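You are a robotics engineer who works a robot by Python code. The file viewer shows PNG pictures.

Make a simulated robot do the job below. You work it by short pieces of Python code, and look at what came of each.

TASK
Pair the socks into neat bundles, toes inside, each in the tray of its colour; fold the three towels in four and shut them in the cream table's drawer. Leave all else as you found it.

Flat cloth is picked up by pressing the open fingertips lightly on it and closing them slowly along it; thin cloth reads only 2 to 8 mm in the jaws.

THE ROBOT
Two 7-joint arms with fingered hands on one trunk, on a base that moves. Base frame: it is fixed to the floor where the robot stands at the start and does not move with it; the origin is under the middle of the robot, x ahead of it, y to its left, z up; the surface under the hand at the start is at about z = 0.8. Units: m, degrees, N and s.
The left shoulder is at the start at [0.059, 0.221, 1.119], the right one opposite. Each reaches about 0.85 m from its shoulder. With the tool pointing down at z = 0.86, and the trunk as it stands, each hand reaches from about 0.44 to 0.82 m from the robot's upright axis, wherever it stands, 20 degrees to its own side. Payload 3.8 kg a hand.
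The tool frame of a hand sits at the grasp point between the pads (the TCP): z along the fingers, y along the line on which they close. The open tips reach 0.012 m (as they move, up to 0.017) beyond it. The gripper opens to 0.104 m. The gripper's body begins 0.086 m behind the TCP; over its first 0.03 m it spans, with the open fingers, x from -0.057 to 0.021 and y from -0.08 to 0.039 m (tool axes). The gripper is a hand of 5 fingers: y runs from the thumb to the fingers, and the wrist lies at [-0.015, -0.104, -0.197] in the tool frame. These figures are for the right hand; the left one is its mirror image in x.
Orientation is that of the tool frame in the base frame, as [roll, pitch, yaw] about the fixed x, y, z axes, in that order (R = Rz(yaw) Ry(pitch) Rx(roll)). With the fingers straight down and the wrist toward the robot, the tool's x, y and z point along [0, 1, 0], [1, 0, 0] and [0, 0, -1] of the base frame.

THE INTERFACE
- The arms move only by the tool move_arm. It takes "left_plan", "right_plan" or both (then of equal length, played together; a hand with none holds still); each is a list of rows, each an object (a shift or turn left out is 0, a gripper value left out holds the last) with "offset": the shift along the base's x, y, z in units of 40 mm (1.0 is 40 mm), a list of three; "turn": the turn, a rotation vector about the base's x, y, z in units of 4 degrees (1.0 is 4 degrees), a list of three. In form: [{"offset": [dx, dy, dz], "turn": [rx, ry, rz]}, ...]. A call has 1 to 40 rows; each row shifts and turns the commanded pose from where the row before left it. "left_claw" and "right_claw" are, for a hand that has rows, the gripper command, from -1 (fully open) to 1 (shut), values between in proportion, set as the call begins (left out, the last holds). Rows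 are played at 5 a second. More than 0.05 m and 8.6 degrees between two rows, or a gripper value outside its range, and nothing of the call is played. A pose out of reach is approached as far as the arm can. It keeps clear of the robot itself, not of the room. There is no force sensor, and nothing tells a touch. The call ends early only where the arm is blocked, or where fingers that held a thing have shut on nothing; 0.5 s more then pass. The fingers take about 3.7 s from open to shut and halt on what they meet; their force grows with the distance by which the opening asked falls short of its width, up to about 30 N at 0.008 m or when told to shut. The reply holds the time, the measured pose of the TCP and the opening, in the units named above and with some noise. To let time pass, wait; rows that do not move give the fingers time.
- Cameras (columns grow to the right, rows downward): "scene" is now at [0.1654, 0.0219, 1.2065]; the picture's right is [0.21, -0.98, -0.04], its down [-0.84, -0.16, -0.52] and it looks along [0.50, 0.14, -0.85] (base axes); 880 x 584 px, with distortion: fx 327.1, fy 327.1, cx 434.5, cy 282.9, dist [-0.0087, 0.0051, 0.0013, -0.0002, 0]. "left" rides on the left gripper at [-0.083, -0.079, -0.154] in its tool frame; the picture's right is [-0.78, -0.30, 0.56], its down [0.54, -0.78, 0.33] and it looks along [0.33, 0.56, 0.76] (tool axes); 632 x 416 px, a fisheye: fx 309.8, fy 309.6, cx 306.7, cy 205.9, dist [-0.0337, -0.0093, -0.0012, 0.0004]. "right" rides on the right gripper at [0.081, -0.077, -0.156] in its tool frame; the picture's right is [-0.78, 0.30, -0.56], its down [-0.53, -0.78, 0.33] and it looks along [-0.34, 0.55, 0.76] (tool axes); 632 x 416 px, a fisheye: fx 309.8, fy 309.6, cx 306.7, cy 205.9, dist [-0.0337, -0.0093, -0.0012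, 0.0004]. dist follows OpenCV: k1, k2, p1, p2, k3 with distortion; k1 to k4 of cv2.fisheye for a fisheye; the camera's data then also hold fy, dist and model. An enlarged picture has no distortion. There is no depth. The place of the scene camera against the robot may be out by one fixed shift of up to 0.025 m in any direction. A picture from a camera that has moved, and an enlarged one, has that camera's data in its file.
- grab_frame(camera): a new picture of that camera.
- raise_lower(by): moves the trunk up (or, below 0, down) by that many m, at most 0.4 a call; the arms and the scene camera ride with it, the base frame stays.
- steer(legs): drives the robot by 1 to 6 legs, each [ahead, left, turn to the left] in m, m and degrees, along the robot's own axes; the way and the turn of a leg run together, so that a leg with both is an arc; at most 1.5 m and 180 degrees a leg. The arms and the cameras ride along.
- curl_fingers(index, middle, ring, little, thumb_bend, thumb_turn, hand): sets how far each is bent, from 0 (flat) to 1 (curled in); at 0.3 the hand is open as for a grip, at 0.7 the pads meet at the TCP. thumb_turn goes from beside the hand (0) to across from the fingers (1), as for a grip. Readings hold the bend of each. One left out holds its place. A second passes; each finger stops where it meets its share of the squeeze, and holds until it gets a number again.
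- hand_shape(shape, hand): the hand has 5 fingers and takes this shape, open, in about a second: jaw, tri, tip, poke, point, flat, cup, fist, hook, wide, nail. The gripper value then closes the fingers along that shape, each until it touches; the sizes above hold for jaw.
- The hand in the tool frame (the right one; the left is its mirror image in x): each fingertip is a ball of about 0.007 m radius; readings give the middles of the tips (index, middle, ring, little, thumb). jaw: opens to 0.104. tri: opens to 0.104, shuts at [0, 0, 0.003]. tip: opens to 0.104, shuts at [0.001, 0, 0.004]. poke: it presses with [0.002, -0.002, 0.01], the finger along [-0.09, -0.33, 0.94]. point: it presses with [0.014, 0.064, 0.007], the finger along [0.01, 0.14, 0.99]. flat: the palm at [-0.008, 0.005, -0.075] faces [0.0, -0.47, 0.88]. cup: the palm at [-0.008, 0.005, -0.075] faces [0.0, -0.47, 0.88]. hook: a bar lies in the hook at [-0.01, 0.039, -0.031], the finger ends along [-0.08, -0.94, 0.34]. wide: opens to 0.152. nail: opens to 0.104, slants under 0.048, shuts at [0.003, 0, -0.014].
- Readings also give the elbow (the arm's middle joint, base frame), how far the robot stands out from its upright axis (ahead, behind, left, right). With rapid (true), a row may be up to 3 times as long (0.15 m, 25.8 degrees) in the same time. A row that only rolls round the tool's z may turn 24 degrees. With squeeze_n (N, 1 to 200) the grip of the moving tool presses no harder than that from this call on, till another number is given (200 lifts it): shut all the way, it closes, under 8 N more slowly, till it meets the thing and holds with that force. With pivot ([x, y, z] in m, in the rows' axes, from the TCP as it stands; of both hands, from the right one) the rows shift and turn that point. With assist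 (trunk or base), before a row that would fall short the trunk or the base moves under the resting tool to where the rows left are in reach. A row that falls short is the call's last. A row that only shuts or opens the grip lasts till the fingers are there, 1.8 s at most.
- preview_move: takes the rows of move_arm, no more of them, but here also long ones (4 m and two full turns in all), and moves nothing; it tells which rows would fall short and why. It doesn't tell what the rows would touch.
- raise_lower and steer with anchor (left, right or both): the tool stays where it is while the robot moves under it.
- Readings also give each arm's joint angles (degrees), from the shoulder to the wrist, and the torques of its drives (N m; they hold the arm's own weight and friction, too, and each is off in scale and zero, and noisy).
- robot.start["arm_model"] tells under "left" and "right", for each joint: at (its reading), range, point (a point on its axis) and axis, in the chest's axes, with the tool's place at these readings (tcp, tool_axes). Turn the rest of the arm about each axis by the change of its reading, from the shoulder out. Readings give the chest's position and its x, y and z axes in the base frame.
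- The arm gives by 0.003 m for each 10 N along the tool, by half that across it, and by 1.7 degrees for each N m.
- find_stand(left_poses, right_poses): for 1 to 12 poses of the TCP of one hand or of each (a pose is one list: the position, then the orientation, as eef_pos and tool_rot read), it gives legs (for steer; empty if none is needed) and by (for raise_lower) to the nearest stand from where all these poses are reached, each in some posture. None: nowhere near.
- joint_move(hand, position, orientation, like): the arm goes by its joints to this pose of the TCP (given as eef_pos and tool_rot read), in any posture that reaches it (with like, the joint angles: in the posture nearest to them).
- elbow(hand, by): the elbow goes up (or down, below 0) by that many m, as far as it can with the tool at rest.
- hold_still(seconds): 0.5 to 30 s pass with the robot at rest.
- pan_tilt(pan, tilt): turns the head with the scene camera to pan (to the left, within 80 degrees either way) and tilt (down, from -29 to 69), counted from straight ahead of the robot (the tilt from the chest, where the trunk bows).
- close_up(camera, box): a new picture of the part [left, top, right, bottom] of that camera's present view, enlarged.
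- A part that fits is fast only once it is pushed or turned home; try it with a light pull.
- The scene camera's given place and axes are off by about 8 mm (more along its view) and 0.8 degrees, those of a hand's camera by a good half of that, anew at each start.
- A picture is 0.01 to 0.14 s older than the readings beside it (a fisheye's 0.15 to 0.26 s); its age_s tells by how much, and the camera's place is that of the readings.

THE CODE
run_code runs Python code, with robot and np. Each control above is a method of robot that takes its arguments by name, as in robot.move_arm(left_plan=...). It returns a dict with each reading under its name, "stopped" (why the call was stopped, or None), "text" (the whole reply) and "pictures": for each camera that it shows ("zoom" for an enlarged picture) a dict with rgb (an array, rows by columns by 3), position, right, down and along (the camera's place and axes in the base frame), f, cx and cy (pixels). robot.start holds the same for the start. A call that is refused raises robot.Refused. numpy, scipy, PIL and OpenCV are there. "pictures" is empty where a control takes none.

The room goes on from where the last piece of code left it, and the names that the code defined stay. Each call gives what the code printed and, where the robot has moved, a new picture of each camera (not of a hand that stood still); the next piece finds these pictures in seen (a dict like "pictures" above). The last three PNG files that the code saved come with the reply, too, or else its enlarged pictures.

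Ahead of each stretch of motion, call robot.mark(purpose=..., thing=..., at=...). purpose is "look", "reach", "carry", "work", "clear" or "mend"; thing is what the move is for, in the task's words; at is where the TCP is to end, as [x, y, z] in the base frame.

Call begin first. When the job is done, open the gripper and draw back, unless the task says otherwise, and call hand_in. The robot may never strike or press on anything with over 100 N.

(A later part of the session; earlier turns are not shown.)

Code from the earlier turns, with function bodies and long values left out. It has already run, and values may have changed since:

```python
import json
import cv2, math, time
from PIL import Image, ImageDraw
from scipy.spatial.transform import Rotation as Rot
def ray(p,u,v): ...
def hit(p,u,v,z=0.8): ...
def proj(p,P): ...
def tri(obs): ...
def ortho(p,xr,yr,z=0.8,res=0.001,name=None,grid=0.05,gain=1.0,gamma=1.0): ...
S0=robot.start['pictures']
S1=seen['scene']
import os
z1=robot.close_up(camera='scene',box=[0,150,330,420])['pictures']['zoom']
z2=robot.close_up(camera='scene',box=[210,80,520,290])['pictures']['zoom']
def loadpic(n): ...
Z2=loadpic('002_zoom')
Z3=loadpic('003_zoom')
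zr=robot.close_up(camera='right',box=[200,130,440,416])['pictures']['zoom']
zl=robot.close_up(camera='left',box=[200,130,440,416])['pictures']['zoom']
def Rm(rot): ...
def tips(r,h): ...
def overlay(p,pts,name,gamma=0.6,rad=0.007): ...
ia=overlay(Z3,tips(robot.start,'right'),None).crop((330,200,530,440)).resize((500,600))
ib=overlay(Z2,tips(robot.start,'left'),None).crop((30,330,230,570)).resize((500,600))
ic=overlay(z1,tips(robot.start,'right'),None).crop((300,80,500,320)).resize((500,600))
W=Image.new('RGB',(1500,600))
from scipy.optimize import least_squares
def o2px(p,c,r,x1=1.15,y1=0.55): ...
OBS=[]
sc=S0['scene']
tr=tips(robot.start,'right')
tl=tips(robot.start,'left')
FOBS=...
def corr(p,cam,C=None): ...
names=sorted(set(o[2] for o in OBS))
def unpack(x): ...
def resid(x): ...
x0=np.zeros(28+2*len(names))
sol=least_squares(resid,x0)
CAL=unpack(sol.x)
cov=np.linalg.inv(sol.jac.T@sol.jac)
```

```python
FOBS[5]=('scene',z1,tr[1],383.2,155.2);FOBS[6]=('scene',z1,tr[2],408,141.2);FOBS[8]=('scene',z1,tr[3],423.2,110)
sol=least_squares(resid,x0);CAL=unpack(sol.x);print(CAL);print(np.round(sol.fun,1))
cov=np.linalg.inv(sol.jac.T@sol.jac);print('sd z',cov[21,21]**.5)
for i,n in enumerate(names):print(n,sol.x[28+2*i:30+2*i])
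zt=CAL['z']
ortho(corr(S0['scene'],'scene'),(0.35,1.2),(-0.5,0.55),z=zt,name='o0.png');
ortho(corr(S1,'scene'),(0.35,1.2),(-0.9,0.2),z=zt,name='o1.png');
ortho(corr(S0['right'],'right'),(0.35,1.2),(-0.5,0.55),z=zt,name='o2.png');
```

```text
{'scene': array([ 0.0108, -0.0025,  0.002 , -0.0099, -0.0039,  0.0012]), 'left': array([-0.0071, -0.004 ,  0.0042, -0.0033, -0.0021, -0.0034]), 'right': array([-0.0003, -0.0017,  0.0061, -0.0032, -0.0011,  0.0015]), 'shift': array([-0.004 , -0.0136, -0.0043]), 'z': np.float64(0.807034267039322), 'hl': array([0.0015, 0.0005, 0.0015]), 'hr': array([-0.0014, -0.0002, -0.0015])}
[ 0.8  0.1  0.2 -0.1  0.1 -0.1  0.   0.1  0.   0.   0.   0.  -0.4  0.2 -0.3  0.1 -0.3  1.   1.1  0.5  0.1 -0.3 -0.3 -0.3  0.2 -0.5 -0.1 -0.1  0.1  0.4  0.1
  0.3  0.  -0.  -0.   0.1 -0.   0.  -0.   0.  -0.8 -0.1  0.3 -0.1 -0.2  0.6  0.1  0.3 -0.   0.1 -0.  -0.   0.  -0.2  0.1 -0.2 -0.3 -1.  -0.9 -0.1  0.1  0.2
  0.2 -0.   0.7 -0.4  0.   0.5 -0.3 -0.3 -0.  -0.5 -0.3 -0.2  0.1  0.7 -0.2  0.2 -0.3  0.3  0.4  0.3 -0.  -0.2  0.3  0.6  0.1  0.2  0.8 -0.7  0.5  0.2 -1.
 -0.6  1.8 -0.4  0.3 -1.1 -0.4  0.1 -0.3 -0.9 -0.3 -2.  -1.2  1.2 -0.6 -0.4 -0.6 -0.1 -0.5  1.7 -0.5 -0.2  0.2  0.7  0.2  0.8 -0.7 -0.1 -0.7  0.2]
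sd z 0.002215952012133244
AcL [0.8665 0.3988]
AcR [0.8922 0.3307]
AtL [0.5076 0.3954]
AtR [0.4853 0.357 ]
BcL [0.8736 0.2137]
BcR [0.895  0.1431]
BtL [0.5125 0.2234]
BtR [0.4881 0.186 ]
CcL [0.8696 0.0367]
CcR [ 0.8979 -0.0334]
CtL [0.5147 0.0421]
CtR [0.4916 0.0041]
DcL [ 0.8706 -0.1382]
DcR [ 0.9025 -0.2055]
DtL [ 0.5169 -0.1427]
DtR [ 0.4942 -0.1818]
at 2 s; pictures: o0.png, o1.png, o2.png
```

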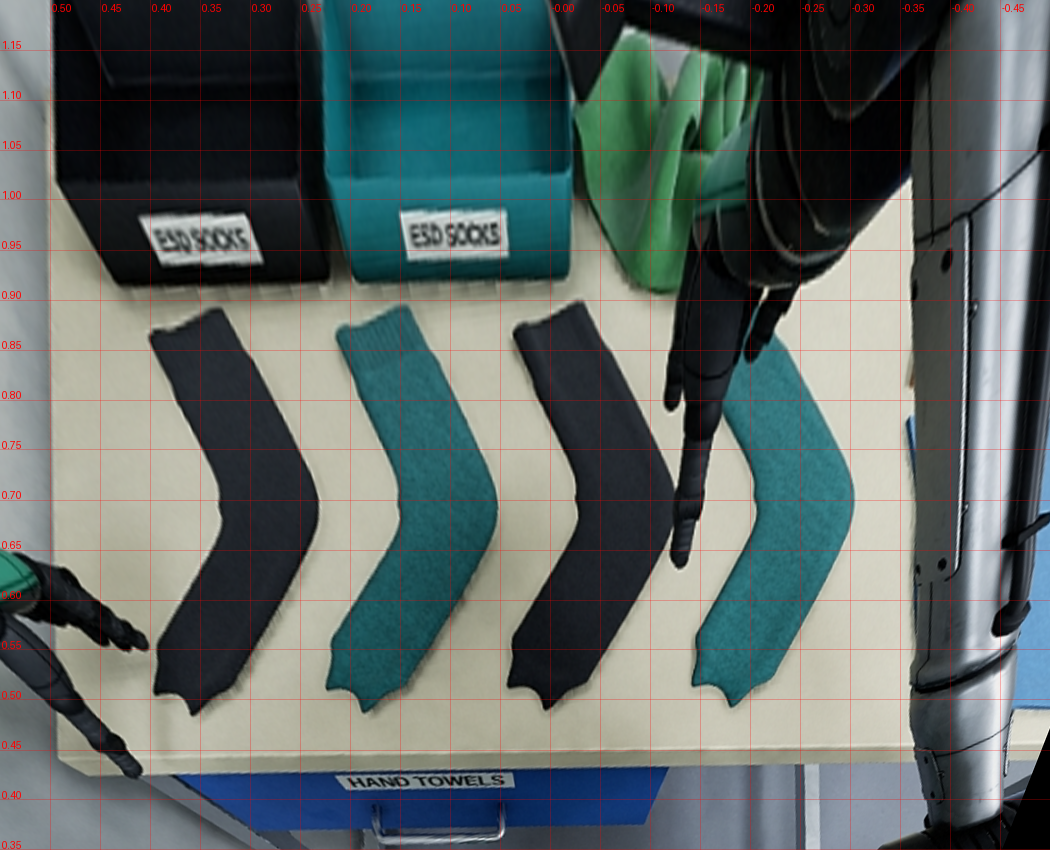

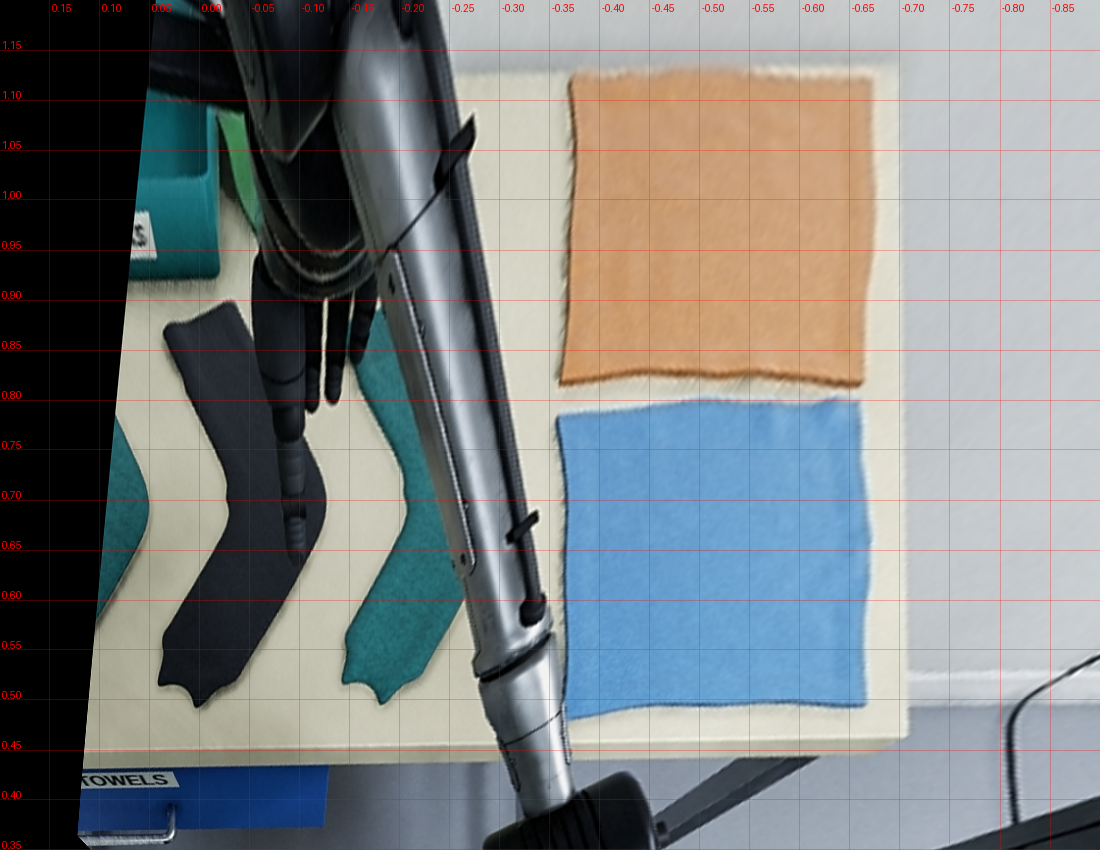

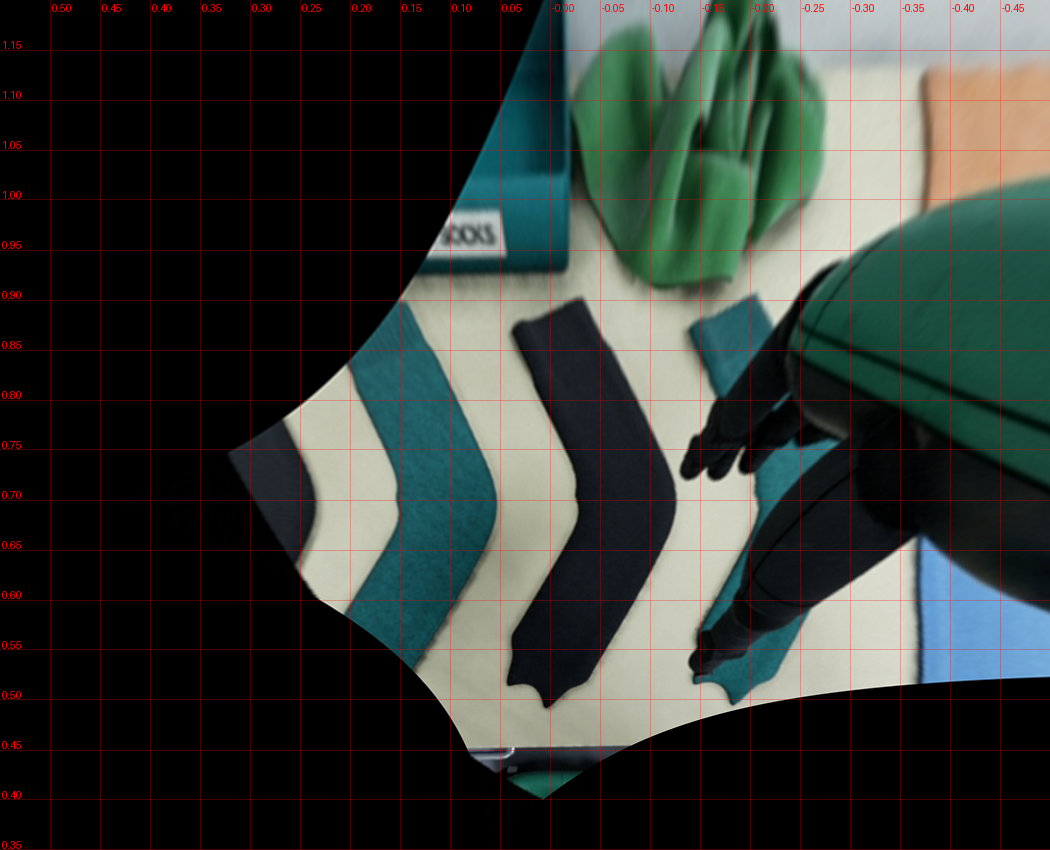

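```python
AM=robot.start['arm_model']
def fk(h,q,full=False):
    m=AM[h];R=np.eye(3);t=np.zeros(3);pts=[];axs=[]
    for i in range(7):
        a=np.array(m['axis'][i]);p=np.array(m['point'][i]);a=a/np.linalg.norm(a)
        pts.append(R@p+t);axs.append(R@a)
        Ri=Rot.from_rotvec(a*math.radians(q[i]-m['at'][i])).as_matrix()
        t=R@(p-Ri@p)+t;R=R@Ri
    P=R@np.array(m['tcp'])+t;T=R@np.array(m['tool_axes']).T
    return (P,T,np.array(pts),np.array(axs)) if full else (P,T)
def chest(r): return np.array(r['chest position']),np.array(r['chest axes']).T
cp,cR=chest(robot.start)
for h in('left','right'):
    P,T,pts,axs=fk(h,AM[h]['at'],True);print(h,cR@P+cp);print(cR@T);print(pts@cR.T+cp)
def Rt(head,tilt=0,roll=0):
    # head: heading of the tool's y (thumb->fingers); tilt: about tool y; roll: about tool x
    R0=np.array([[0,1,0],[1,0,0],[0,0,-1.]])
    return Rot.from_euler('z',head,degrees=True).as_matrix()@R0@Rot.from_euler('y',tilt,degrees=True).as_matrix()@Rot.from_euler('x',roll,degrees=True).as_matrix()
def eul(R): return list(Rot.from_matrix(R).as_euler('xyz',degrees=True))
def pose(p,R): return [float(v) for v in list(p)+eul(R)]
sc0=corr(S0['scene'],'scene');sc1=corr(S1,'scene')
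for n,(u,v) in dict(wall1=(255,520),wall2=(325,345),leg_l=(347,355),leg_r=(667,415)).items(): print(n,hit(sc0,u,v,0.0),hit(sc0,u,v,0.08))
for a in [dict(right_poses=[pose([1.0,0.09,0.83],Rt(0))]),dict(left_poses=[pose([1.0,0.33,0.83],Rt(0))]),dict(right_poses=[pose([1.1,-0.6,0.815],Rt(0))],left_poses=[pose([1.1,-0.4,0.815],Rt(0))]),
  dict(right_poses=[pose([0.83,0.34,0.815],Rt(114))],left_poses=[pose([0.55,0.345,0.815],Rt(65))]),
  dict(right_poses=[pose([0.83,-0.2,0.815],Rt(114))],left_poses=[pose([0.55,-0.19,0.815],Rt(65))])]:
    r=robot.find_stand(**a);print(r['text'])
print(r.keys())
r=robot.preview_move(right_plan=[{'offset':[8,0,-2],'turn':[0,0,0]}]);print(r['text'])
```

```text
left [0.4687 0.3852 0.8369]
[[ 0.0072  1.     -0.0058]
 [ 1.     -0.0072 -0.0043]
 [-0.0043 -0.0057 -1.    ]]
[[0.0593 0.1521 1.1189]
 [0.0593 0.2211 1.1189]
 [0.0496 0.2869 1.0619]
 [0.0562 0.4461 0.9305]
 [0.1629 0.447  0.953 ]
 [0.3655 0.4018 1.0346]
 [0.3983 0.4014 0.9906]]
right [ 0.5888 -0.0983  0.9096]
[[-0.0009  1.      0.0082]
 [ 1.      0.0009  0.0046]
 [ 0.0046  0.0082 -1.    ]]
[[ 0.0593 -0.1521  1.119 ]
 [ 0.0593 -0.2211  1.119 ]
 [ 0.1162 -0.2467  1.0574]
 [ 0.2702 -0.2916  0.9273]
 [ 0.3541 -0.2385  0.9726]
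 [ 0.4827 -0.1143  1.1059]
 [ 0.5161 -0.1141  1.0623]]
wall1 [-0.0686  0.5582  0.    ] [-0.0529  0.5209  0.08  ]
wall2 [0.4997 0.5595 0.    ] [0.4776 0.5222 0.08  ]
leg_l [0.4791 0.4603 0.    ] [0.4583 0.4295 0.08  ]
leg_r [ 0.5    -0.6799 -0.    ] [ 0.4778 -0.6347  0.08  ]
legs: [[0.15, 0.075, 0.0], [0.0, 0.0, 60.0]]
by: -0.1
legs: [[0.225, 0.15, 0.0], [0.0, 0.0, -15.0]]
by: -0.1
legs: [[0.825, -1.05, 0.0], [0.0, 0.0, 60.0]]
by: -0.1
legs: [[0.225, 0.15, 0.0], [0.0, 0.0, 15.0]]
by: -0.1
legs: [[0.225, -0.3, 0.0], [0.0, 0.0, 30.0]]
by: -0.1
dict_keys(['stopped', 'text', 'legs', 'by', 'pictures'])
right hand would fall short: row 1 (row 1: the arm is stretched; short by 0.137 m and 0.0 degrees; no clear posture reaches the last pose from here; it does with the base 0.2 m ahead and 0.0 to the left; with assist the robot looks for a place from which the rows are in reach)
right fingertips at the last pose, as now bent (base frame): [[0.967, -0.092, 0.827], [0.968, -0.109, 0.826], [0.968, -0.126, 0.83], [0.966, -0.141, 0.849], [0.85, -0.098, 0.827]]
at 2 s; pictures: scene
```

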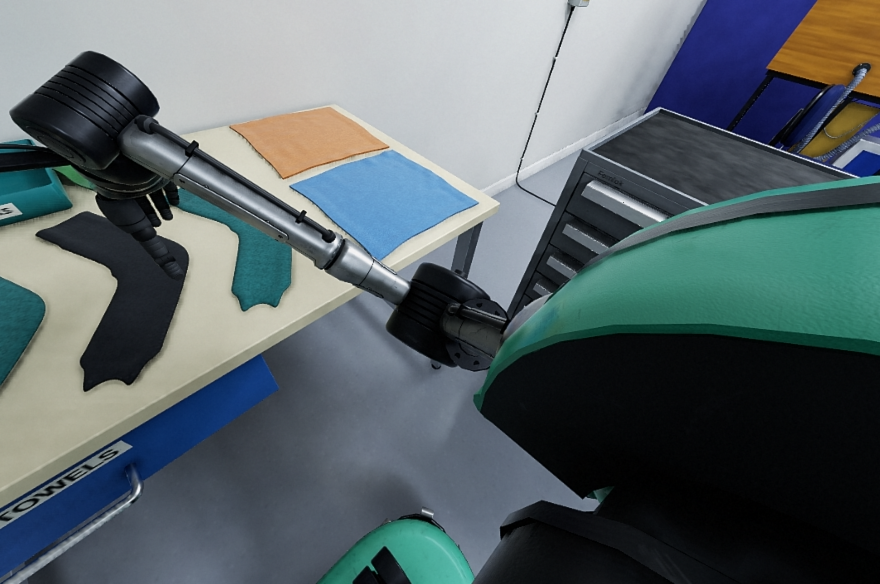

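```python
def Rz(a): return Rot.from_euler('z',a,degrees=True).as_matrix()
CH0=(np.array([0.0203,0.003,1.1256]),cR)
def chest_at(b,dz=0):
    return Rz(b[2])@CH0[0]+np.array([b[0],b[1],dz]),Rz(b[2])@CH0[1]
def ik(h,P,T,b,q0=None,dz=0,w=0.02):
    cp_,cR_=chest_at(b,dz);Pc=cR_.T@(np.array(P)-cp_);Tc=cR_.T@T
    rg=np.array(AM[h]['range']);q0=np.array([35,30,-10,100,20,-70,10.]) if q0 is None else np.array(q0,float)
    def f(q):
        p,t=fk(h,q);return np.r_[(p-Pc)*1000,Rot.from_matrix(t@Tc.T).as_rotvec()*200,(q-q0)*w]
    s=least_squares(f,np.clip(q0,rg[:,0]+3.1,rg[:,1]-3.1),bounds=(rg[:,0]+3,rg[:,1]-3),max_nfev=60,xtol=1e-4,ftol=1e-4)
    p,t,pts,_=fk(h,s.x,True)
    return s.x,np.linalg.norm(s.fun[:6]),np.vstack([pts,p])@cR_.T+cp_
def segd(a,b,c,d):
    t=np.linspace(0,1,12)[:,None];A=a+(b-a)*t;B=c+(d-c)*t
    return np.min(np.linalg.norm(A[:,None]-B[None],axis=2))
def armgap(pl,pr):
    L=[(pl[1],pl[3]),(pl[3],pl[5]),(pl[5],pl[7])];R=[(pr[1],pr[3]),(pr[3],pr[5]),(pr[5],pr[7])]
    return min(segd(*a,*b) for a in L for b in R)
def rep(b,PL,TL,PR,TR,tag=''):
    ql,el,pl=ik('left',PL,TL,b);qr,er,pr=ik('right',PR,TR,b)
    print(tag,b,'err %.1f %.1f gap %.2f'%(el,er,armgap(pl,pr)),'Lq',np.round(ql),'Lel',np.round(pl[3],2),'Rq',np.round(qr),'Rel',np.round(pr[3],2))
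for b in [(0.2,0,45),(0.22,0.05,30),(0.2,-0.05,45),(0.22,0.08,20)]:
    for hr in (114,24):
      for hl in (65,-25):
        for dy in (0,-0.18):
            rep(b,[0.55,0.35+dy,0.815],Rt(hl),[0.835,0.345+dy,0.815],Rt(hr),'hl %d hr %d dy %.2f'%(hl,hr,dy))
```

```text
hl 65 hr 114 dy 0.00 (0.2, 0, 45) err 0.0 2.1 gap 0.25 Lq [  32.   -3.  -41.  105.  -21. -104.   53.] Lel [0.2  0.27 0.86] Rq [ 84.   9.  -7.  12.  46. -78. -82.] Rel [0.63 0.06 1.07]
hl 65 hr 114 dy -0.18 (0.2, 0, 45) err 0.0 0.0 gap 0.19 Lq [  22.  -18.  -60.  102.  -38. -112.   64.] Lel [0.22 0.17 0.86] Rq [ 46.  32.  -2.  71.  64. -98. -70.] Rel [ 0.62 -0.1   0.93]
hl -25 hr 114 dy 0.00 (0.2, 0, 45) err 0.0 2.1 gap 0.28 Lq [ 41.  14. -32. 100.  49. -85. -28.] Lel [0.16 0.36 0.88] Rq [ 84.   9.  -7.  12.  46. -78. -82.] Rel [0.63 0.06 1.07]
hl -25 hr 114 dy -0.18 (0.2, 0, 45) err 0.0 0.0 gap 0.29 Lq [ 35.   6. -52. 113.  32. -85.  -6.] Lel [0.18 0.31 0.86] Rq [ 46.  32.  -2.  71.  64. -98. -70.] Rel [ 0.62 -0.1   0.93]
hl 65 hr 24 dy 0.00 (0.2, 0, 45) err 0.0 0.0 gap 0.20 Lq [  32.   -3.  -41.  105.  -21. -104.   53.] Lel [0.2  0.27 0.86] Rq [ 54.  10. -20.  70.   0. -79.  35.] Rel [0.58 0.02 0.93]
hl 65 hr 24 dy -0.18 (0.2, 0, 45) err 0.0 0.0 gap 0.19 Lq [  22.  -18.  -60.  102.  -38. -112.   64.] Lel [0.22 0.17 0.86] Rq [ 27.  28.  -4. 105.  13. -86.  28.] Rel [ 0.57 -0.13  0.88]
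hl -25 hr 24 dy 0.00 (0.2, 0, 45) err 0.0 0.0 gap 0.26 Lq [ 41.  14. -32. 100.  49. -85. -28.] Lel [0.16 0.36 0.88] Rq [ 54.  10. -20.  70.   0. -79.  35.] Rel [0.58 0.02 0.93]
hl -25 hr 24 dy -0.18 (0.2, 0, 45) err 0.0 0.0 gap 0.24 Lq [ 35.   6. -52. 113.  32. -85.  -6.] Lel [0.18 0.31 0.86] Rq [ 27.  28.  -4. 105.  13. -86.  28.] Rel [ 0.57 -0.13  0.88]
hl 65 hr 114 dy 0.00 (0.22, 0.05, 30) err 0.0 9.3 gap 0.24 Lq [  19.    3.  -35.  123.  -29. -112.   56.] Lel [0.22 0.31 0.83] Rq [ 85.  -2. -31.  11.  66. -75. -82.] Rel [0.62 0.06 1.07]
hl 65 hr 114 dy -0.18 (0.22, 0.05, 30) err 0.0 0.0 gap 0.18 Lq [   6.  -19.  -55.  112.  -57. -112.   62.] Lel [0.22 0.17 0.85] Rq [ 54.  20. -11.  66.  60. -99. -73.] Rel [ 0.61 -0.08  0.94]
hl -25 hr 114 dy 0.00 (0.22, 0.05, 30) err 0.0 9.3 gap 0.28 Lq [ 24.  33. -24. 123.  49. -81. -13.] Lel [0.16 0.45 0.88] Rq [ 85.  -2. -31.  11.  66. -75. -82.] Rel [0.62 0.06 1.07]
hl -25 hr 114 dy -0.18 (0.22, 0.05, 30) err 0.0 0.0 gap 0.29 Lq [ 26.  16. -49. 129.  23. -88.   7.] Lel [0.22 0.38 0.85] Rq [ 54.  20. -11.  66.  60. -99. -73.] Rel [ 0.61 -0.08  0.94]
hl 65 hr 24 dy 0.00 (0.22, 0.05, 30) err 0.0 0.0 gap 0.20 Lq [  19.    3.  -35.  123.  -29. -112.   56.] Lel [0.22 0.31 0.83] Rq [ 56.  -1. -28.  67.  -0. -77.  33.] Rel [0.57 0.02 0.93]
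hl 65 hr 24 dy -0.18 (0.22, 0.05, 30) err 0.0 0.0 gap 0.18 Lq [   6.  -19.  -55.  112.  -57. -112.   62.] Lel [0.22 0.17 0.85] Rq [ 35.  20. -17. 102.  12. -85.  25.] Rel [ 0.55 -0.12  0.88]
hl -25 hr 24 dy 0.00 (0.22, 0.05, 30) err 0.0 0.0 gap 0.26 Lq [ 24.  33. -24. 123.  49. -81. -13.] Lel [0.16 0.45 0.88] Rq [ 56.  -1. -28.  67.  -0. -77.  33.] Rel [0.57 0.02 0.93]
hl -25 hr 24 dy -0.18 (0.22, 0.05, 30) err 0.0 0.0 gap 0.24 Lq [ 26.  16. -49. 129.  23. -88.   7.] Lel [0.22 0.38 0.85] Rq [ 35.  20. -17. 102.  12. -85.  25.] Rel [ 0.55 -0.12  0.88]
hl 65 hr 114 dy 0.00 (0.2, -0.05, 45) err 0.0 22.9 gap 0.27 Lq [  35.   -0.  -36.  102.  -16. -100.   50.] Lel [0.2  0.24 0.86] Rq [ 85.   7. -27.  11.  64. -70. -78.] Rel [0.62 0.02 1.07]
hl 65 hr 114 dy -0.18 (0.2, -0.05, 45) err 0.0 0.0 gap 0.22 Lq [  28.  -12.  -56.  104.  -30. -112.   63.] Lel [0.21 0.16 0.86] Rq [ 53.  26.  -5.  63.  60. -95. -70.] Rel [ 0.63 -0.11  0.95]
hl -25 hr 114 dy 0.00 (0.2, -0.05, 45) err 0.0 22.9 gap 0.27 Lq [ 43.  15. -28.  93.  52. -86. -35.] Lel [0.17 0.32 0.89] Rq [ 85.   7. -27.  11.  64. -70. -78.] Rel [0.62 0.02 1.07]
hl -25 hr 114 dy -0.18 (0.2, -0.05, 45) err 0.0 0.0 gap 0.29 Lq [ 36.   9. -46. 111.  37. -84. -11.] Lel [0.17 0.27 0.87] Rq [ 53.  26.  -5.  63.  60. -95. -70.] Rel [ 0.63 -0.11  0.95]
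hl 65 hr 24 dy 0.00 (0.2, -0.05, 45) err 0.0 0.0 gap 0.20 Lq [  35.   -0.  -36.  102.  -16. -100.   50.] Lel [0.2  0.24 0.86] Rq [ 63.   5. -24.  54.  -0. -73.  39.] Rel [0.58 0.01 0.97]
hl 65 hr 24 dy -0.18 (0.2, -0.05, 45) err 0.0 0.0 gap 0.19 Lq [  28.  -12.  -56.  104.  -30. -112.   63.] Lel [0.21 0.16 0.86] Rq [ 35.  23. -10.  97.   9. -85.  30.] Rel [ 0.57 -0.14  0.89]
hl -25 hr 24 dy 0.00 (0.2, -0.05, 45) err 0.0 0.0 gap 0.26 Lq [ 43.  15. -28.  93.  52. -86. -35.] Lel [0.17 0.32 0.89] Rq [ 63.   5. -24.  54.  -0. -73.  39.] Rel [0.58 0.01 0.97]
hl -25 hr 24 dy -0.18 (0.2, -0.05, 45) err 0.0 0.0 gap 0.25 Lq [ 36.   9. -46. 111.  37. -84. -11.] Lel [0.17 0.27 0.87] Rq [ 35.  23. -10.  97.   9. -85.  30.] Rel [ 0.57 -0.14  0.89]
hl 65 hr 114 dy 0.00 (0.22, 0.08, 20) err 0.0 24.1 gap 0.23 Lq [   9.   -0.  -29.  130.  -40. -112.   53.] Lel [0.22 0.3  0.83] Rq [ 87.  -9. -62.  11.  95. -71. -83.] Rel [0.59 0.06 1.07]
hl 65 hr 114 dy -0.18 (0.22, 0.08, 20) err 3.1 0.0 gap 0.16 Lq [   1.  -20.  -52.  115.  -64. -112.   64.] Lel [0.22 0.19 0.85] Rq [ 62.  10. -16.  54.  56. -99. -80.] Rel [ 0.6  -0.06  0.96]
hl -25 hr 114 dy 0.00 (0.22, 0.08, 20) err 0.0 24.1 gap 0.27 Lq [ 11.  40. -14. 134.  47. -78.  -5.] Lel [0.17 0.49 0.89] Rq [ 87.  -9. -62.  11.  95. -71. -83.] Rel [0.59 0.06 1.07]
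hl -25 hr 114 dy -0.18 (0.22, 0.08, 20) err 0.0 0.0 gap 0.27 Lq [ 21.  20. -47. 135.  16. -89.  14.] Lel [0.24 0.41 0.85] Rq [ 62.  10. -16.  54.  56. -99. -80.] Rel [ 0.6  -0.06  0.96]
hl 65 hr 24 dy 0.00 (0.22, 0.08, 20) err 0.0 0.0 gap 0.19 Lq [   9.   -0.  -29.  130.  -40. -112.   53.] Lel [0.22 0.3  0.83] Rq [ 61.  -6. -38.  60.   6. -73.  33.] Rel [0.56 0.02 0.96]
hl 65 hr 24 dy -0.18 (0.22, 0.08, 20) err 3.1 0.0 gap 0.17 Lq [   1.  -20.  -52.  115.  -64. -112.   64.] Lel [0.22 0.19 0.85] Rq [ 40.  14. -23.  95.  12. -83.  20.] Rel [ 0.53 -0.1   0.89]
hl -25 hr 24 dy 0.00 (0.22, 0.08, 20) err 0.0 0.0 gap 0.26 Lq [ 11.  40. -14. 134.  47. -78.  -5.] Lel [0.17 0.49 0.89] Rq [ 61.  -6. -38.  60.   6. -73.  33.] Rel [0.56 0.02 0.96]
hl -25 hr 24 dy -0.18 (0.22, 0.08, 20) err 0.0 0.0 gap 0.23 Lq [ 21.  20. -47. 135.  16. -89.  14.] Lel [0.24 0.41 0.85] Rq [ 40.  14. -23.  95.  12. -83.  20.] Rel [ 0.53 -0.1   0.89]
at 2 s; pictures: none, as the robot has not moved
```

```python
from scipy.interpolate import PchipInterpolator
from scipy.spatial.transform import Slerp
ST=dict(robot.start);CMD={}
def sync(r,hands=('left','right')):
    for h in hands: CMD[h]=(np.array(r[h+'_eef_pos']),Rm(r[h+'_tool_rot']))
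sync(ST)
def upd(r):
    global ST
    ST=r; return r
def claw(w): return float(np.clip(1-w/0.052,-1,1))
def path(h,wps,N=200):
    P=[CMD[h][0]]+[np.array(w[0],float) for w in wps];Rs=[CMD[h][1]]
    for w in wps: Rs.append(Rs[-1] if len(w)<2 or w[1] is None else w[1])
    return np.array(P),Rot.from_matrix(np.array(Rs))
def plan(W,v=0.16,w=32,n=None,ease=True):
    D={h:path(h,W[h]) for h in W};m=len(next(iter(D.values()))[0])
    seg=np.full(m-1,1e-3)
    for h,(P,Rs) in D.items():
        seg=np.maximum(seg,np.maximum(np.linalg.norm(np.diff(P,axis=0),axis=1)/v,np.degrees((Rs[1:]*Rs[:-1].inv()).magnitude())/w))
    T=np.r_[0,np.cumsum(seg)]
    for extra in range(0,40):
        k=(n or max(2,int(math.ceil(T[-1]*5))+(2 if ease else 0)))+extra
        wt=np.ones(k)
        if ease and k>=5: wt[0]=wt[-1]=0.35;wt[1]=wt[-2]=0.75
        s=np.clip(np.r_[0,np.cumsum(wt)]/wt.sum()*T[-1],0,T[-1]);out={};ok=True
        for h,(P,Rs) in D.items():
            p=PchipInterpolator(T,P)(s);rr=Slerp(T,Rs)(s);dp=np.diff(p,axis=0);dr=np.degrees((rr[1:]*rr[:-1].inv()).as_rotvec())
            if np.linalg.norm(dp,axis=1).max()>0.049 or np.linalg.norm(dr,axis=1).max()>8.4: ok=False
            out[h]=[{'offset':[float(x) for x in a/0.04],'turn':[float(x) for x in b/4]} for a,b in zip(dp,dr)]
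        if ok: break
    return out,{h:(D[h][0][-1],D[h][1][-1].as_matrix()) for h in D}
def show(r,hands=('left','right')):
    print('t',r['t'],'stopped',r['stopped'],'base',r['robot x, y, heading'],'chest',r['chest position'])
    for h in hands:
        e=np.array(r[h+'_eef_pos'])-CMD[h][0];a=np.degrees(Rot.from_matrix(Rm(r[h+'_tool_rot'])@CMD[h][1].T).as_rotvec())
        print(' ',h,r[h+'_eef_pos'],'err mm',np.round(e*1000,1),'deg',np.round(a,1),'w',r[h+'_gripper_width'],'elb',r[h+'_elbow'],'q',r[h+'_joint angles'])
        print('     tq',r[h+'_joint torques'],'bend',r[h+'_bend'],'tipz',np.round(tips(r,h)[:,2],4))
def go(L=None,R=None,lw=None,rw=None,v=0.16,w=32,n=None,ease=True,dry=False,quiet=False,**kw):
    W={h:x for h,x in (('left',L),('right',R)) if x is not None}
    rows,end=plan(W,v,w,n,ease)
    if dry:
        r=robot.preview_move(**{h+'_plan':rows[h][:40] for h in rows});print(len(next(iter(rows.values()))),'rows;',r['text']);return r
    k=len(next(iter(rows.values())))
    for i in range(0,k,40):
        a={h+'_plan':rows[h][i:i+40] for h in rows}
        if lw is not None: a['left_claw']=claw(lw)
        if rw is not None: a['right_claw']=claw(rw)
        r=upd(robot.move_arm(**a,**kw))
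        if r['stopped']: break
    CMD.update(end)
    if not quiet or r['stopped']: show(r,list(W))
    extra=[l for l in r['text'].split('\n') if ':' not in l[:36] or l.split(':')[0] not in r]
    if extra: print('  NOTE',extra)
    if r['stopped']: sync(r,list(W))
    return r
def here(h,d=(0,0,0),R=None): return (CMD[h][0]+np.array(d,float),CMD[h][1] if R is None else R)
def leg_to(b,cur=None):
    c=ST['robot x, y, heading'] if cur is None else cur;th=b[2]-c[2];d=Rz(-c[2]-th/2)@np.array([b[0]-c[0],b[1]-c[1],0])
    s=np.sinc(math.radians(th)/2/math.pi);return [float(d[0]/s),float(d[1]/s),float(th)]
def drive(*bs,**kw):
    legs=[];cur=None
    for b in bs: legs.append(leg_to(b,cur));cur=b
    r=upd(robot.steer(legs=legs,**kw));sync(r);show(r);return r
def ride(P,T,b,cur=None):
    # pose which, taken now, becomes (P,T) once the base stands at b
    c=ST['robot x, y, heading'] if cur is None else cur;M=Rz(c[2]-b[2])
    return (M@(np.array(P,float)-[b[0],b[1],0])+[c[0],c[1],0],M@T)
def U(a): return np.array([math.cos(math.radians(a)),math.sin(math.radians(a)),0])
for n,(u,v) in dict(wheel=(738,497),c1=(735,470),c2=(795,490),c3=(830,584)).items(): print(n,hit(sc0,u,v,0.0),hit(sc0,u,v,0.12))
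for n,(u,v) in dict(top=(582,150),top2=(700,205),low=(510,308)).items(): print(n,[hit(sc1,u,v,z) for z in (0.3,0.5,0.7,0.8,0.9)])
robot.close_up(camera='scene',box=[420,80,880,400]);
```

```text
wheel [ 0.3024 -0.8506  0.    ] [ 0.2889 -0.7658  0.12  ]
c1 [ 0.3754 -0.8588  0.    ] [ 0.3546 -0.7732  0.12  ]
c2 [ 0.358  -1.0152  0.    ] [ 0.3389 -0.9139  0.12  ]
c3 [ 0.1496 -1.0299  0.    ] [ 0.1513 -0.9272  0.12  ]
top [array([ 0.9209, -2.481 ,  0.3   ]), array([ 0.7518, -1.966 ,  0.5   ]), array([ 0.5826, -1.4511,  0.7   ]), array([ 0.4981, -1.1937,  0.8   ]), array([ 0.4135, -0.9362,  0.9   ])]
top2 [array([ 0.125 , -2.4817,  0.3   ]), array([ 0.1282, -1.9666,  0.5   ]), array([ 0.1314, -1.4515,  0.7   ]), array([ 0.133, -1.194,  0.8  ]), array([ 0.1346, -0.9365,  0.9   ])]
low [array([ 0.4018, -0.9128,  0.3   ]), array([ 0.3451, -0.7374,  0.5   ]), array([ 0.2883, -0.562 ,  0.7   ]), array([ 0.26  , -0.4743,  0.8   ]), array([ 0.2316, -0.3866,  0.9   ])]
at 2 s; pictures: 018_zoom.png
```

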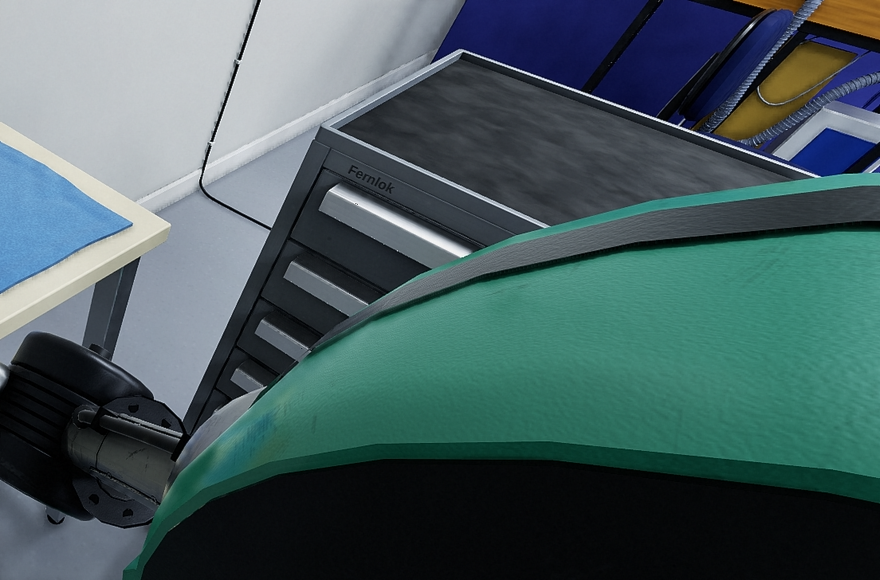

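```python
robot.mark(purpose='reach',thing='teal sock',at=[0.845,-0.19,0.82])
r=drive((0.2,-0.35,40))
print(r['text'][-300:])
r=upd(robot.pan_tilt(pan=-15,tilt=40))
```

```text
t 4.3 stopped None base [0.2007, -0.3435, 39.7] chest [0.2137, -0.3303, 1.1255]
  left [0.3118, 0.2525, 0.8362] err mm [0. 0. 0.] deg [0. 0. 0.] w 0.1038 elb [-0.043, 0.034, 0.9311] q [0.4, 48.7, 16.7, 119.3, 47.2, -75.5, 11.8]
     tq [7.21, 10.37, 5.77, 4.82, 0.16, 0.61, 0.07] bend [0.3, 0.3, 0.3, 0.3, 0.3, 0.97] tipz [0.8327 0.8322 0.8355 0.8548 0.8348]
  right [0.7135, -0.0413, 0.9091] err mm [0. 0. 0.] deg [0. 0. 0.] w 0.1038 elb [0.5939, -0.3949, 0.9271] q [52.6, 17.0, -32.0, 102.0, 17.5, -96.9, 34.3]
     tq [16.07, -0.21, 4.43, 6.82, -0.68, 0.46, -0.13] bend [0.3, 0.3, 0.3, 0.3, 0.3, 0.97] tipz [0.9062 0.9051 0.9093 0.9276 0.9065]
, 0.9271]
trunk travel left (down, up): [-0.2, 0.257]
robot x, y, heading: [0.2007, -0.3435, 39.7]
stands out: [0.66, 0.34, 0.52, 0.36]
chest position: [0.2137, -0.3303, 1.1255]
chest axes: [[0.7562, 0.6311, -0.1727], [-0.6409, 0.7676, -0.0013], [0.1317, 0.1117, 0.985]]
head pan, tilt: [-45.0, 39.9]
at 6 s; pictures: scene, right, left
```

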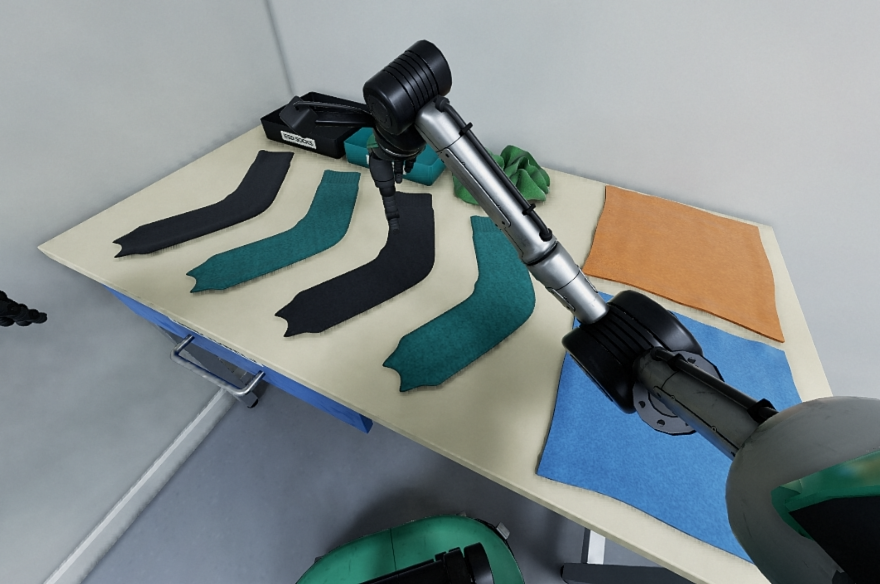

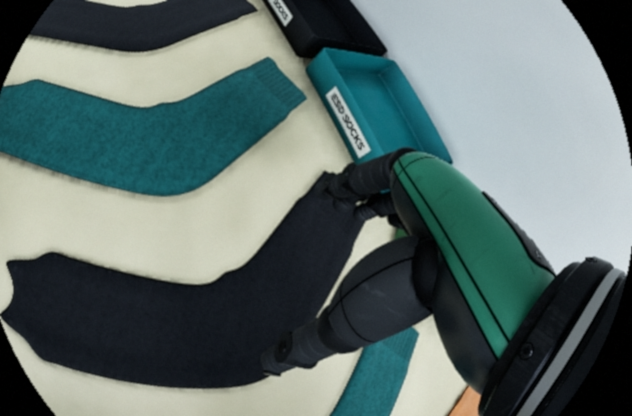

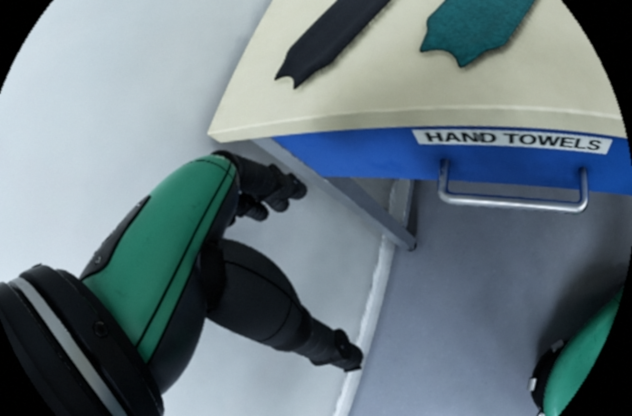

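```python
def corr(p,cam,C=None):
    C=CAL if C is None else C
    q=dict(p);Rc=np.stack([p['right'],p['down'],p['along']],1)
    t,w=C[cam][:3],C[cam][3:6]
    pos=np.array(p['position'])+Rc@t
    if cam=='scene': pos=pos+Rz(p.get('hd',0))@C['shift']
    R2=Rc@Rot.from_rotvec(w).as_matrix()
    q['position']=pos;q['right'],q['down'],q['along']=R2[:,0],R2[:,1],R2[:,2]
    return q
def raw(cam,box=None):
    r=robot.grab_frame(camera=cam) if box is None else robot.close_up(camera=cam,box=[int(b) for b in box])
    p=dict(r['pictures']['zoom' if box is not None else cam]);p['hd']=ST['robot x, y, heading'][2];return p
def snap(cam,box=None): return corr(raw(cam,box),cam)
def zoomat(cam,P,size=0.3,rawp=False):
    p=snap(cam);u,v=proj(p,P)[0];d=np.linalg.norm(np.array(P)-p['position']);H,Wd=p['rgb'].shape[:2]
    hw=min(Wd/2,p['f']*size/2/d*1.3);hh=min(H/2,hw*H/Wd)
    u=np.clip(u,hw,Wd-hw);v=np.clip(v,hh,H-hh)
    q=raw(cam,[u-hw,v-hh,u+hw,v+hh]);return q if rawp else corr(q,cam)
S2={c:raw(c) for c in('scene','left','right')}
Z5=raw('scene',[90,130,560,440])
ortho(corr(Z5,'scene'),(0.35,1.2),(-0.5,0.55),z=zt,name='o0.png');
ortho(corr(S2['right'],'right'),(0.35,1.2),(-0.5,0.55),z=zt,name='o1.png');
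ortho(corr(S2['left'],'left'),(0.35,0.8),(-0.2,0.55),z=zt,name='o2.png');
```

```text
at 6 s; pictures: o0.png, o1.png, o2.png
```

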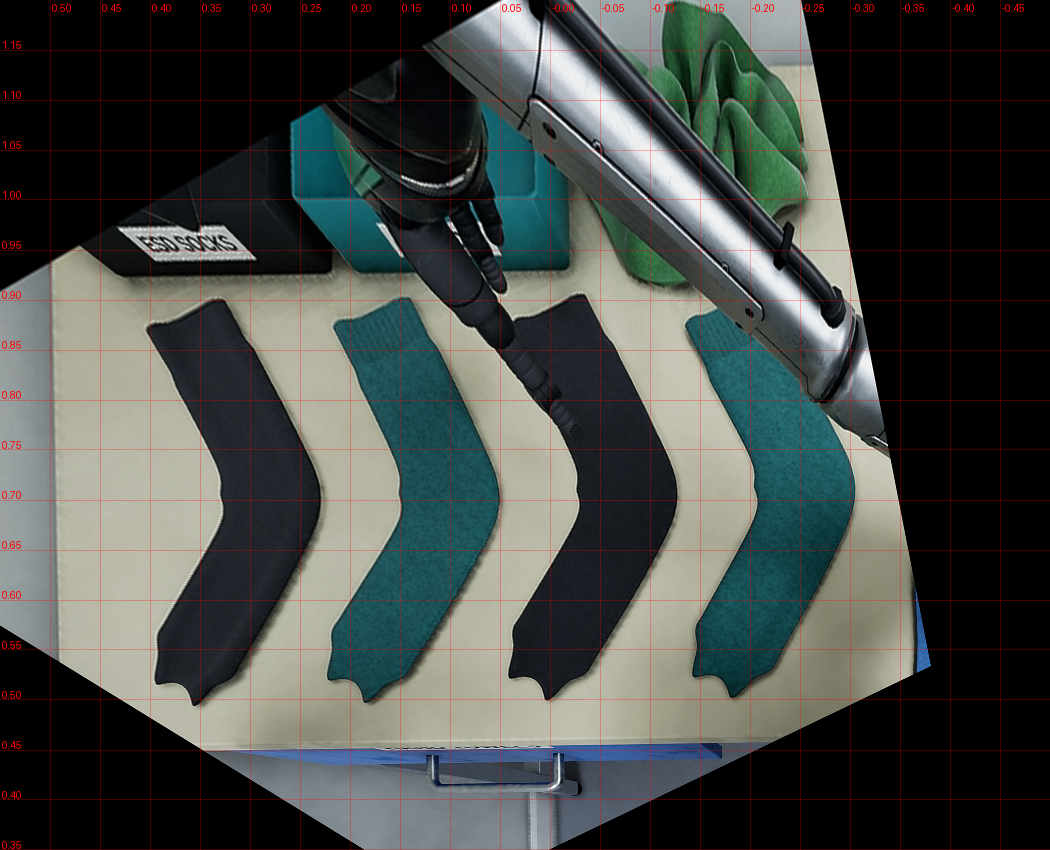

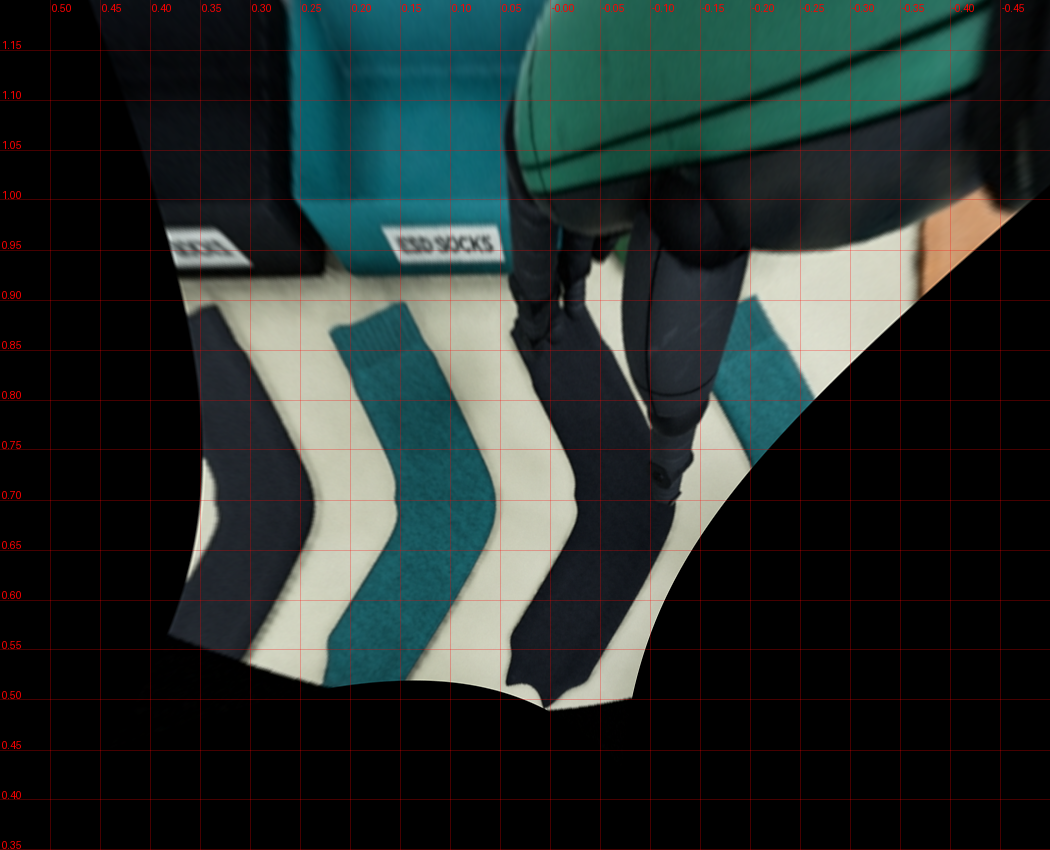

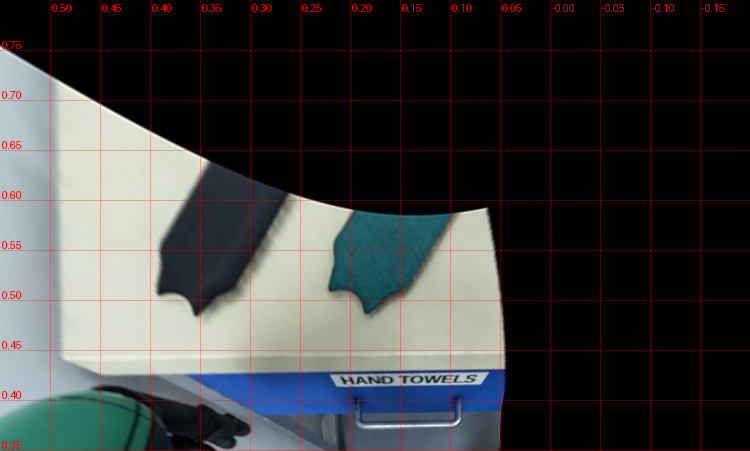

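```python
def addobs(cam,p,d,x1,y1,s):
    pc=corr(p,cam)
    for n,(c,r) in d.items():
        u,v=proj(pc,[x1-r/1000,y1-c/1000,zt])[0];OBS.append((cam,p,n,u,v,s))
addobs('scene',Z5,dict(AcL=(147,325),AcR=(223,300),AtL=(155,682),AtR=(195,705),BcL=(334,321),BcR=(409,298),BtL=(328,678),BtR=(367,702),CcR=(585,295),CtL=(509,676),CtR=(548,699),DcL=(686,320),DtL=(693,675),DtR=(733,697)),1.2,0.55,1.5)
addobs('right',S2['right'],dict(AcR=(215,305),BcL=(330,328),BcR=(404,302),CtL=(507,684),DcR=(756,295)),1.2,0.55,1.0)
addobs('left',S2['left'],dict(AtL=(157,293),AtR=(196,316),BtL=(329,290),BtR=(367,314)),0.8,0.55,1.0)
def resid(x):
    C=unpack(x);P={n:np.array([x[28+2*i],x[29+2*i],C['z']]) for i,n in enumerate(names)}
    R=[]
    for cam,p,n,u,v,s in OBS:
        off=C['hl'] if cam=='left' else C['hr'] if cam=='right' else np.zeros(3)
        R+=list((proj(corr(p,cam,C),P[n]-Rz(p.get('hd',0))@off)[0]-[u,v])/s)
    for cam,p,X,u,v in FOBS:
        off=0 if cam!='scene' else (C['hl'] if X[1]>0.2 else C['hr'])
        R+=list((proj(corr(p,cam,C),X+off)[0]-[u,v])/(3 if cam=='scene' else 5))
    R+=list(C['scene'][:3]/0.006)+list(C['scene'][3:]/0.009)+list(C['shift']/0.015)
    for h in('left','right'): R+=list(C[h][:3]/0.0035)+list(C[h][3:]/0.006)
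    R+=list(C['hl']/0.002)+list(C['hr']/0.002)+[(C['z']-0.803)/0.02]
    return np.array(R)
sol=least_squares(resid,sol.x);CAL=unpack(sol.x);print(CAL);print(np.round(sol.fun,1))
cov=np.linalg.inv(sol.jac.T@sol.jac);print('sd z',cov[21,21]**.5)
FP={n:np.r_[sol.x[28+2*i:30+2*i],CAL['z']] for i,n in enumerate(names)}
for n in FP:print(n,FP[n])
zt=CAL['z']
cuffD=(FP['DcL']+FP['DcR'])/2;toeD=(FP['DtL']+FP['DtR'])/2
W0=0.06
PR=cuffD-U(24)*(0.012+W0/2+0.007)+U(114)*0.006;PL=toeD+U(-25)*(0.022+W0/2+0.007)+U(65)*(-0.008)
print(PR,PL)
zz=lambda P,z:np.array([P[0],P[1],z])
go(L=[([0.42,0.05,0.89],Rt(10)),(zz(PL,0.85),Rt(-25))],R=[([0.79,-0.13,0.89],Rt(31)),(zz(PR,0.85),Rt(24))],dry=True);
```

```text
{'scene': array([ 0.0076, -0.0159, -0.0086, -0.0148, -0.0027,  0.0007]), 'left': array([-0.0089, -0.0043,  0.0056, -0.0034,  0.002 ,  0.    ]), 'right': array([-0.0011, -0.003 ,  0.0072, -0.0066,  0.0028,  0.0036]), 'shift': array([-0.0094, -0.0108, -0.0169]), 'z': np.float64(0.8038773625740258), 'hl': array([0.002 , 0.0057, 0.0028]), 'hr': array([ 0.0017,  0.0043, -0.0025])}
[ 1.5 -0.3  1.3 -0.4  1.4 -0.9  1.5 -0.5 -1.   0.6  0.4 -0.1  1.3 -0.   1.9 -0.1  0.1  0.5  1.7  0.   0.2 -0.9  0.  -1.2  0.  -1.  -0.2 -0.7 -1.2 -0.4 -0.7
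 -0.3 -1.6  0.1 -0.8 -0.2 -0.7 -0.9 -0.6  0.7 -1.  -0.2  0.7 -0.3 -0.5  2.   0.2  1.2 -0.8  0.4 -0.7  0.4 -0.9  0.9 -0.8  0.4  0.5 -1.4 -0.  -0.6  1.3 -0.5
  1.2 -1.4  1.  -1.1  0.4 -0.4  0.8  1.  -1.6  0.  -1.4  1.1 -1.7  0.9 -1.1  0.8 -1.5  0.1 -0.9  1.5 -1.6  1.7 -0.7 -0.1 -1.5  0.8 -1.5  0.2  0.8  1.2 -0.3
  0.4 -1.1  0.5  0.9  0.8  1.5  0.8  0.8  0.5  2.1 -0.2  0.6 -0.3  1.2 -0.8  1.2 -1.2  0.6 -1.5  0.1 -1.7 -0.  -0.4  0.2 -0.7 -0.3 -0.   0.7 -0.   0.7 -0.5
 -0.1  0.2  0.5  0.3  0.3 -0.5  0.4  0.6  0.   0.4  0.9  0.1  0.9  0.3  0.1 -0.   1.3 -2.6 -1.4 -1.6 -0.3  0.1 -0.6 -0.7 -1.1 -2.5 -1.2  1.6 -0.6  0.3  0.
 -0.3 -0.8  2.1 -1.1  0.5  0.6  1.   2.8  1.4  0.8  2.1 -1.3  0. ]
sd z 0.001964753275961968
AcL [0.8711 0.4062 0.8039]
AcR [0.8969 0.3363 0.8039]
AtL [0.5117 0.4041 0.8039]
AtR [0.4887 0.3648 0.8039]
BcL [0.8745 0.2224 0.8039]
BcR [0.8995 0.1491 0.8039]
BtL [0.5157 0.229  0.8039]
BtR [0.491  0.1905 0.8039]
CcL [0.8759 0.042  0.8039]
CcR [ 0.9044 -0.0293  0.8039]
CtL [0.5185 0.0482 0.8039]
CtR [0.496  0.0096 0.8039]
DcL [ 0.8776 -0.1347  0.8039]
DcR [ 0.906  -0.2032  0.8039]
DtL [ 0.5207 -0.1388  0.8039]
DtR [ 0.4981 -0.1786  0.8039]
[ 0.8446 -0.1834  0.8039] [ 0.5595 -0.1909  0.8039]
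19 rows; every row is in reach
left fingertips at the last pose, as now bent (base frame): [[0.61, -0.221, 0.848], [0.618, -0.207, 0.847], [0.626, -0.192, 0.851], [0.63, -0.177, 0.87], [0.506, -0.167, 0.849]]
right fingertips at the last pose, as now bent (base frame): [[0.896, -0.155, 0.847], [0.904, -0.17, 0.846], [0.911, -0.186, 0.85], [0.915, -0.2, 0.869], [0.791, -0.208, 0.848]]
at 6 s; pictures: scene
```

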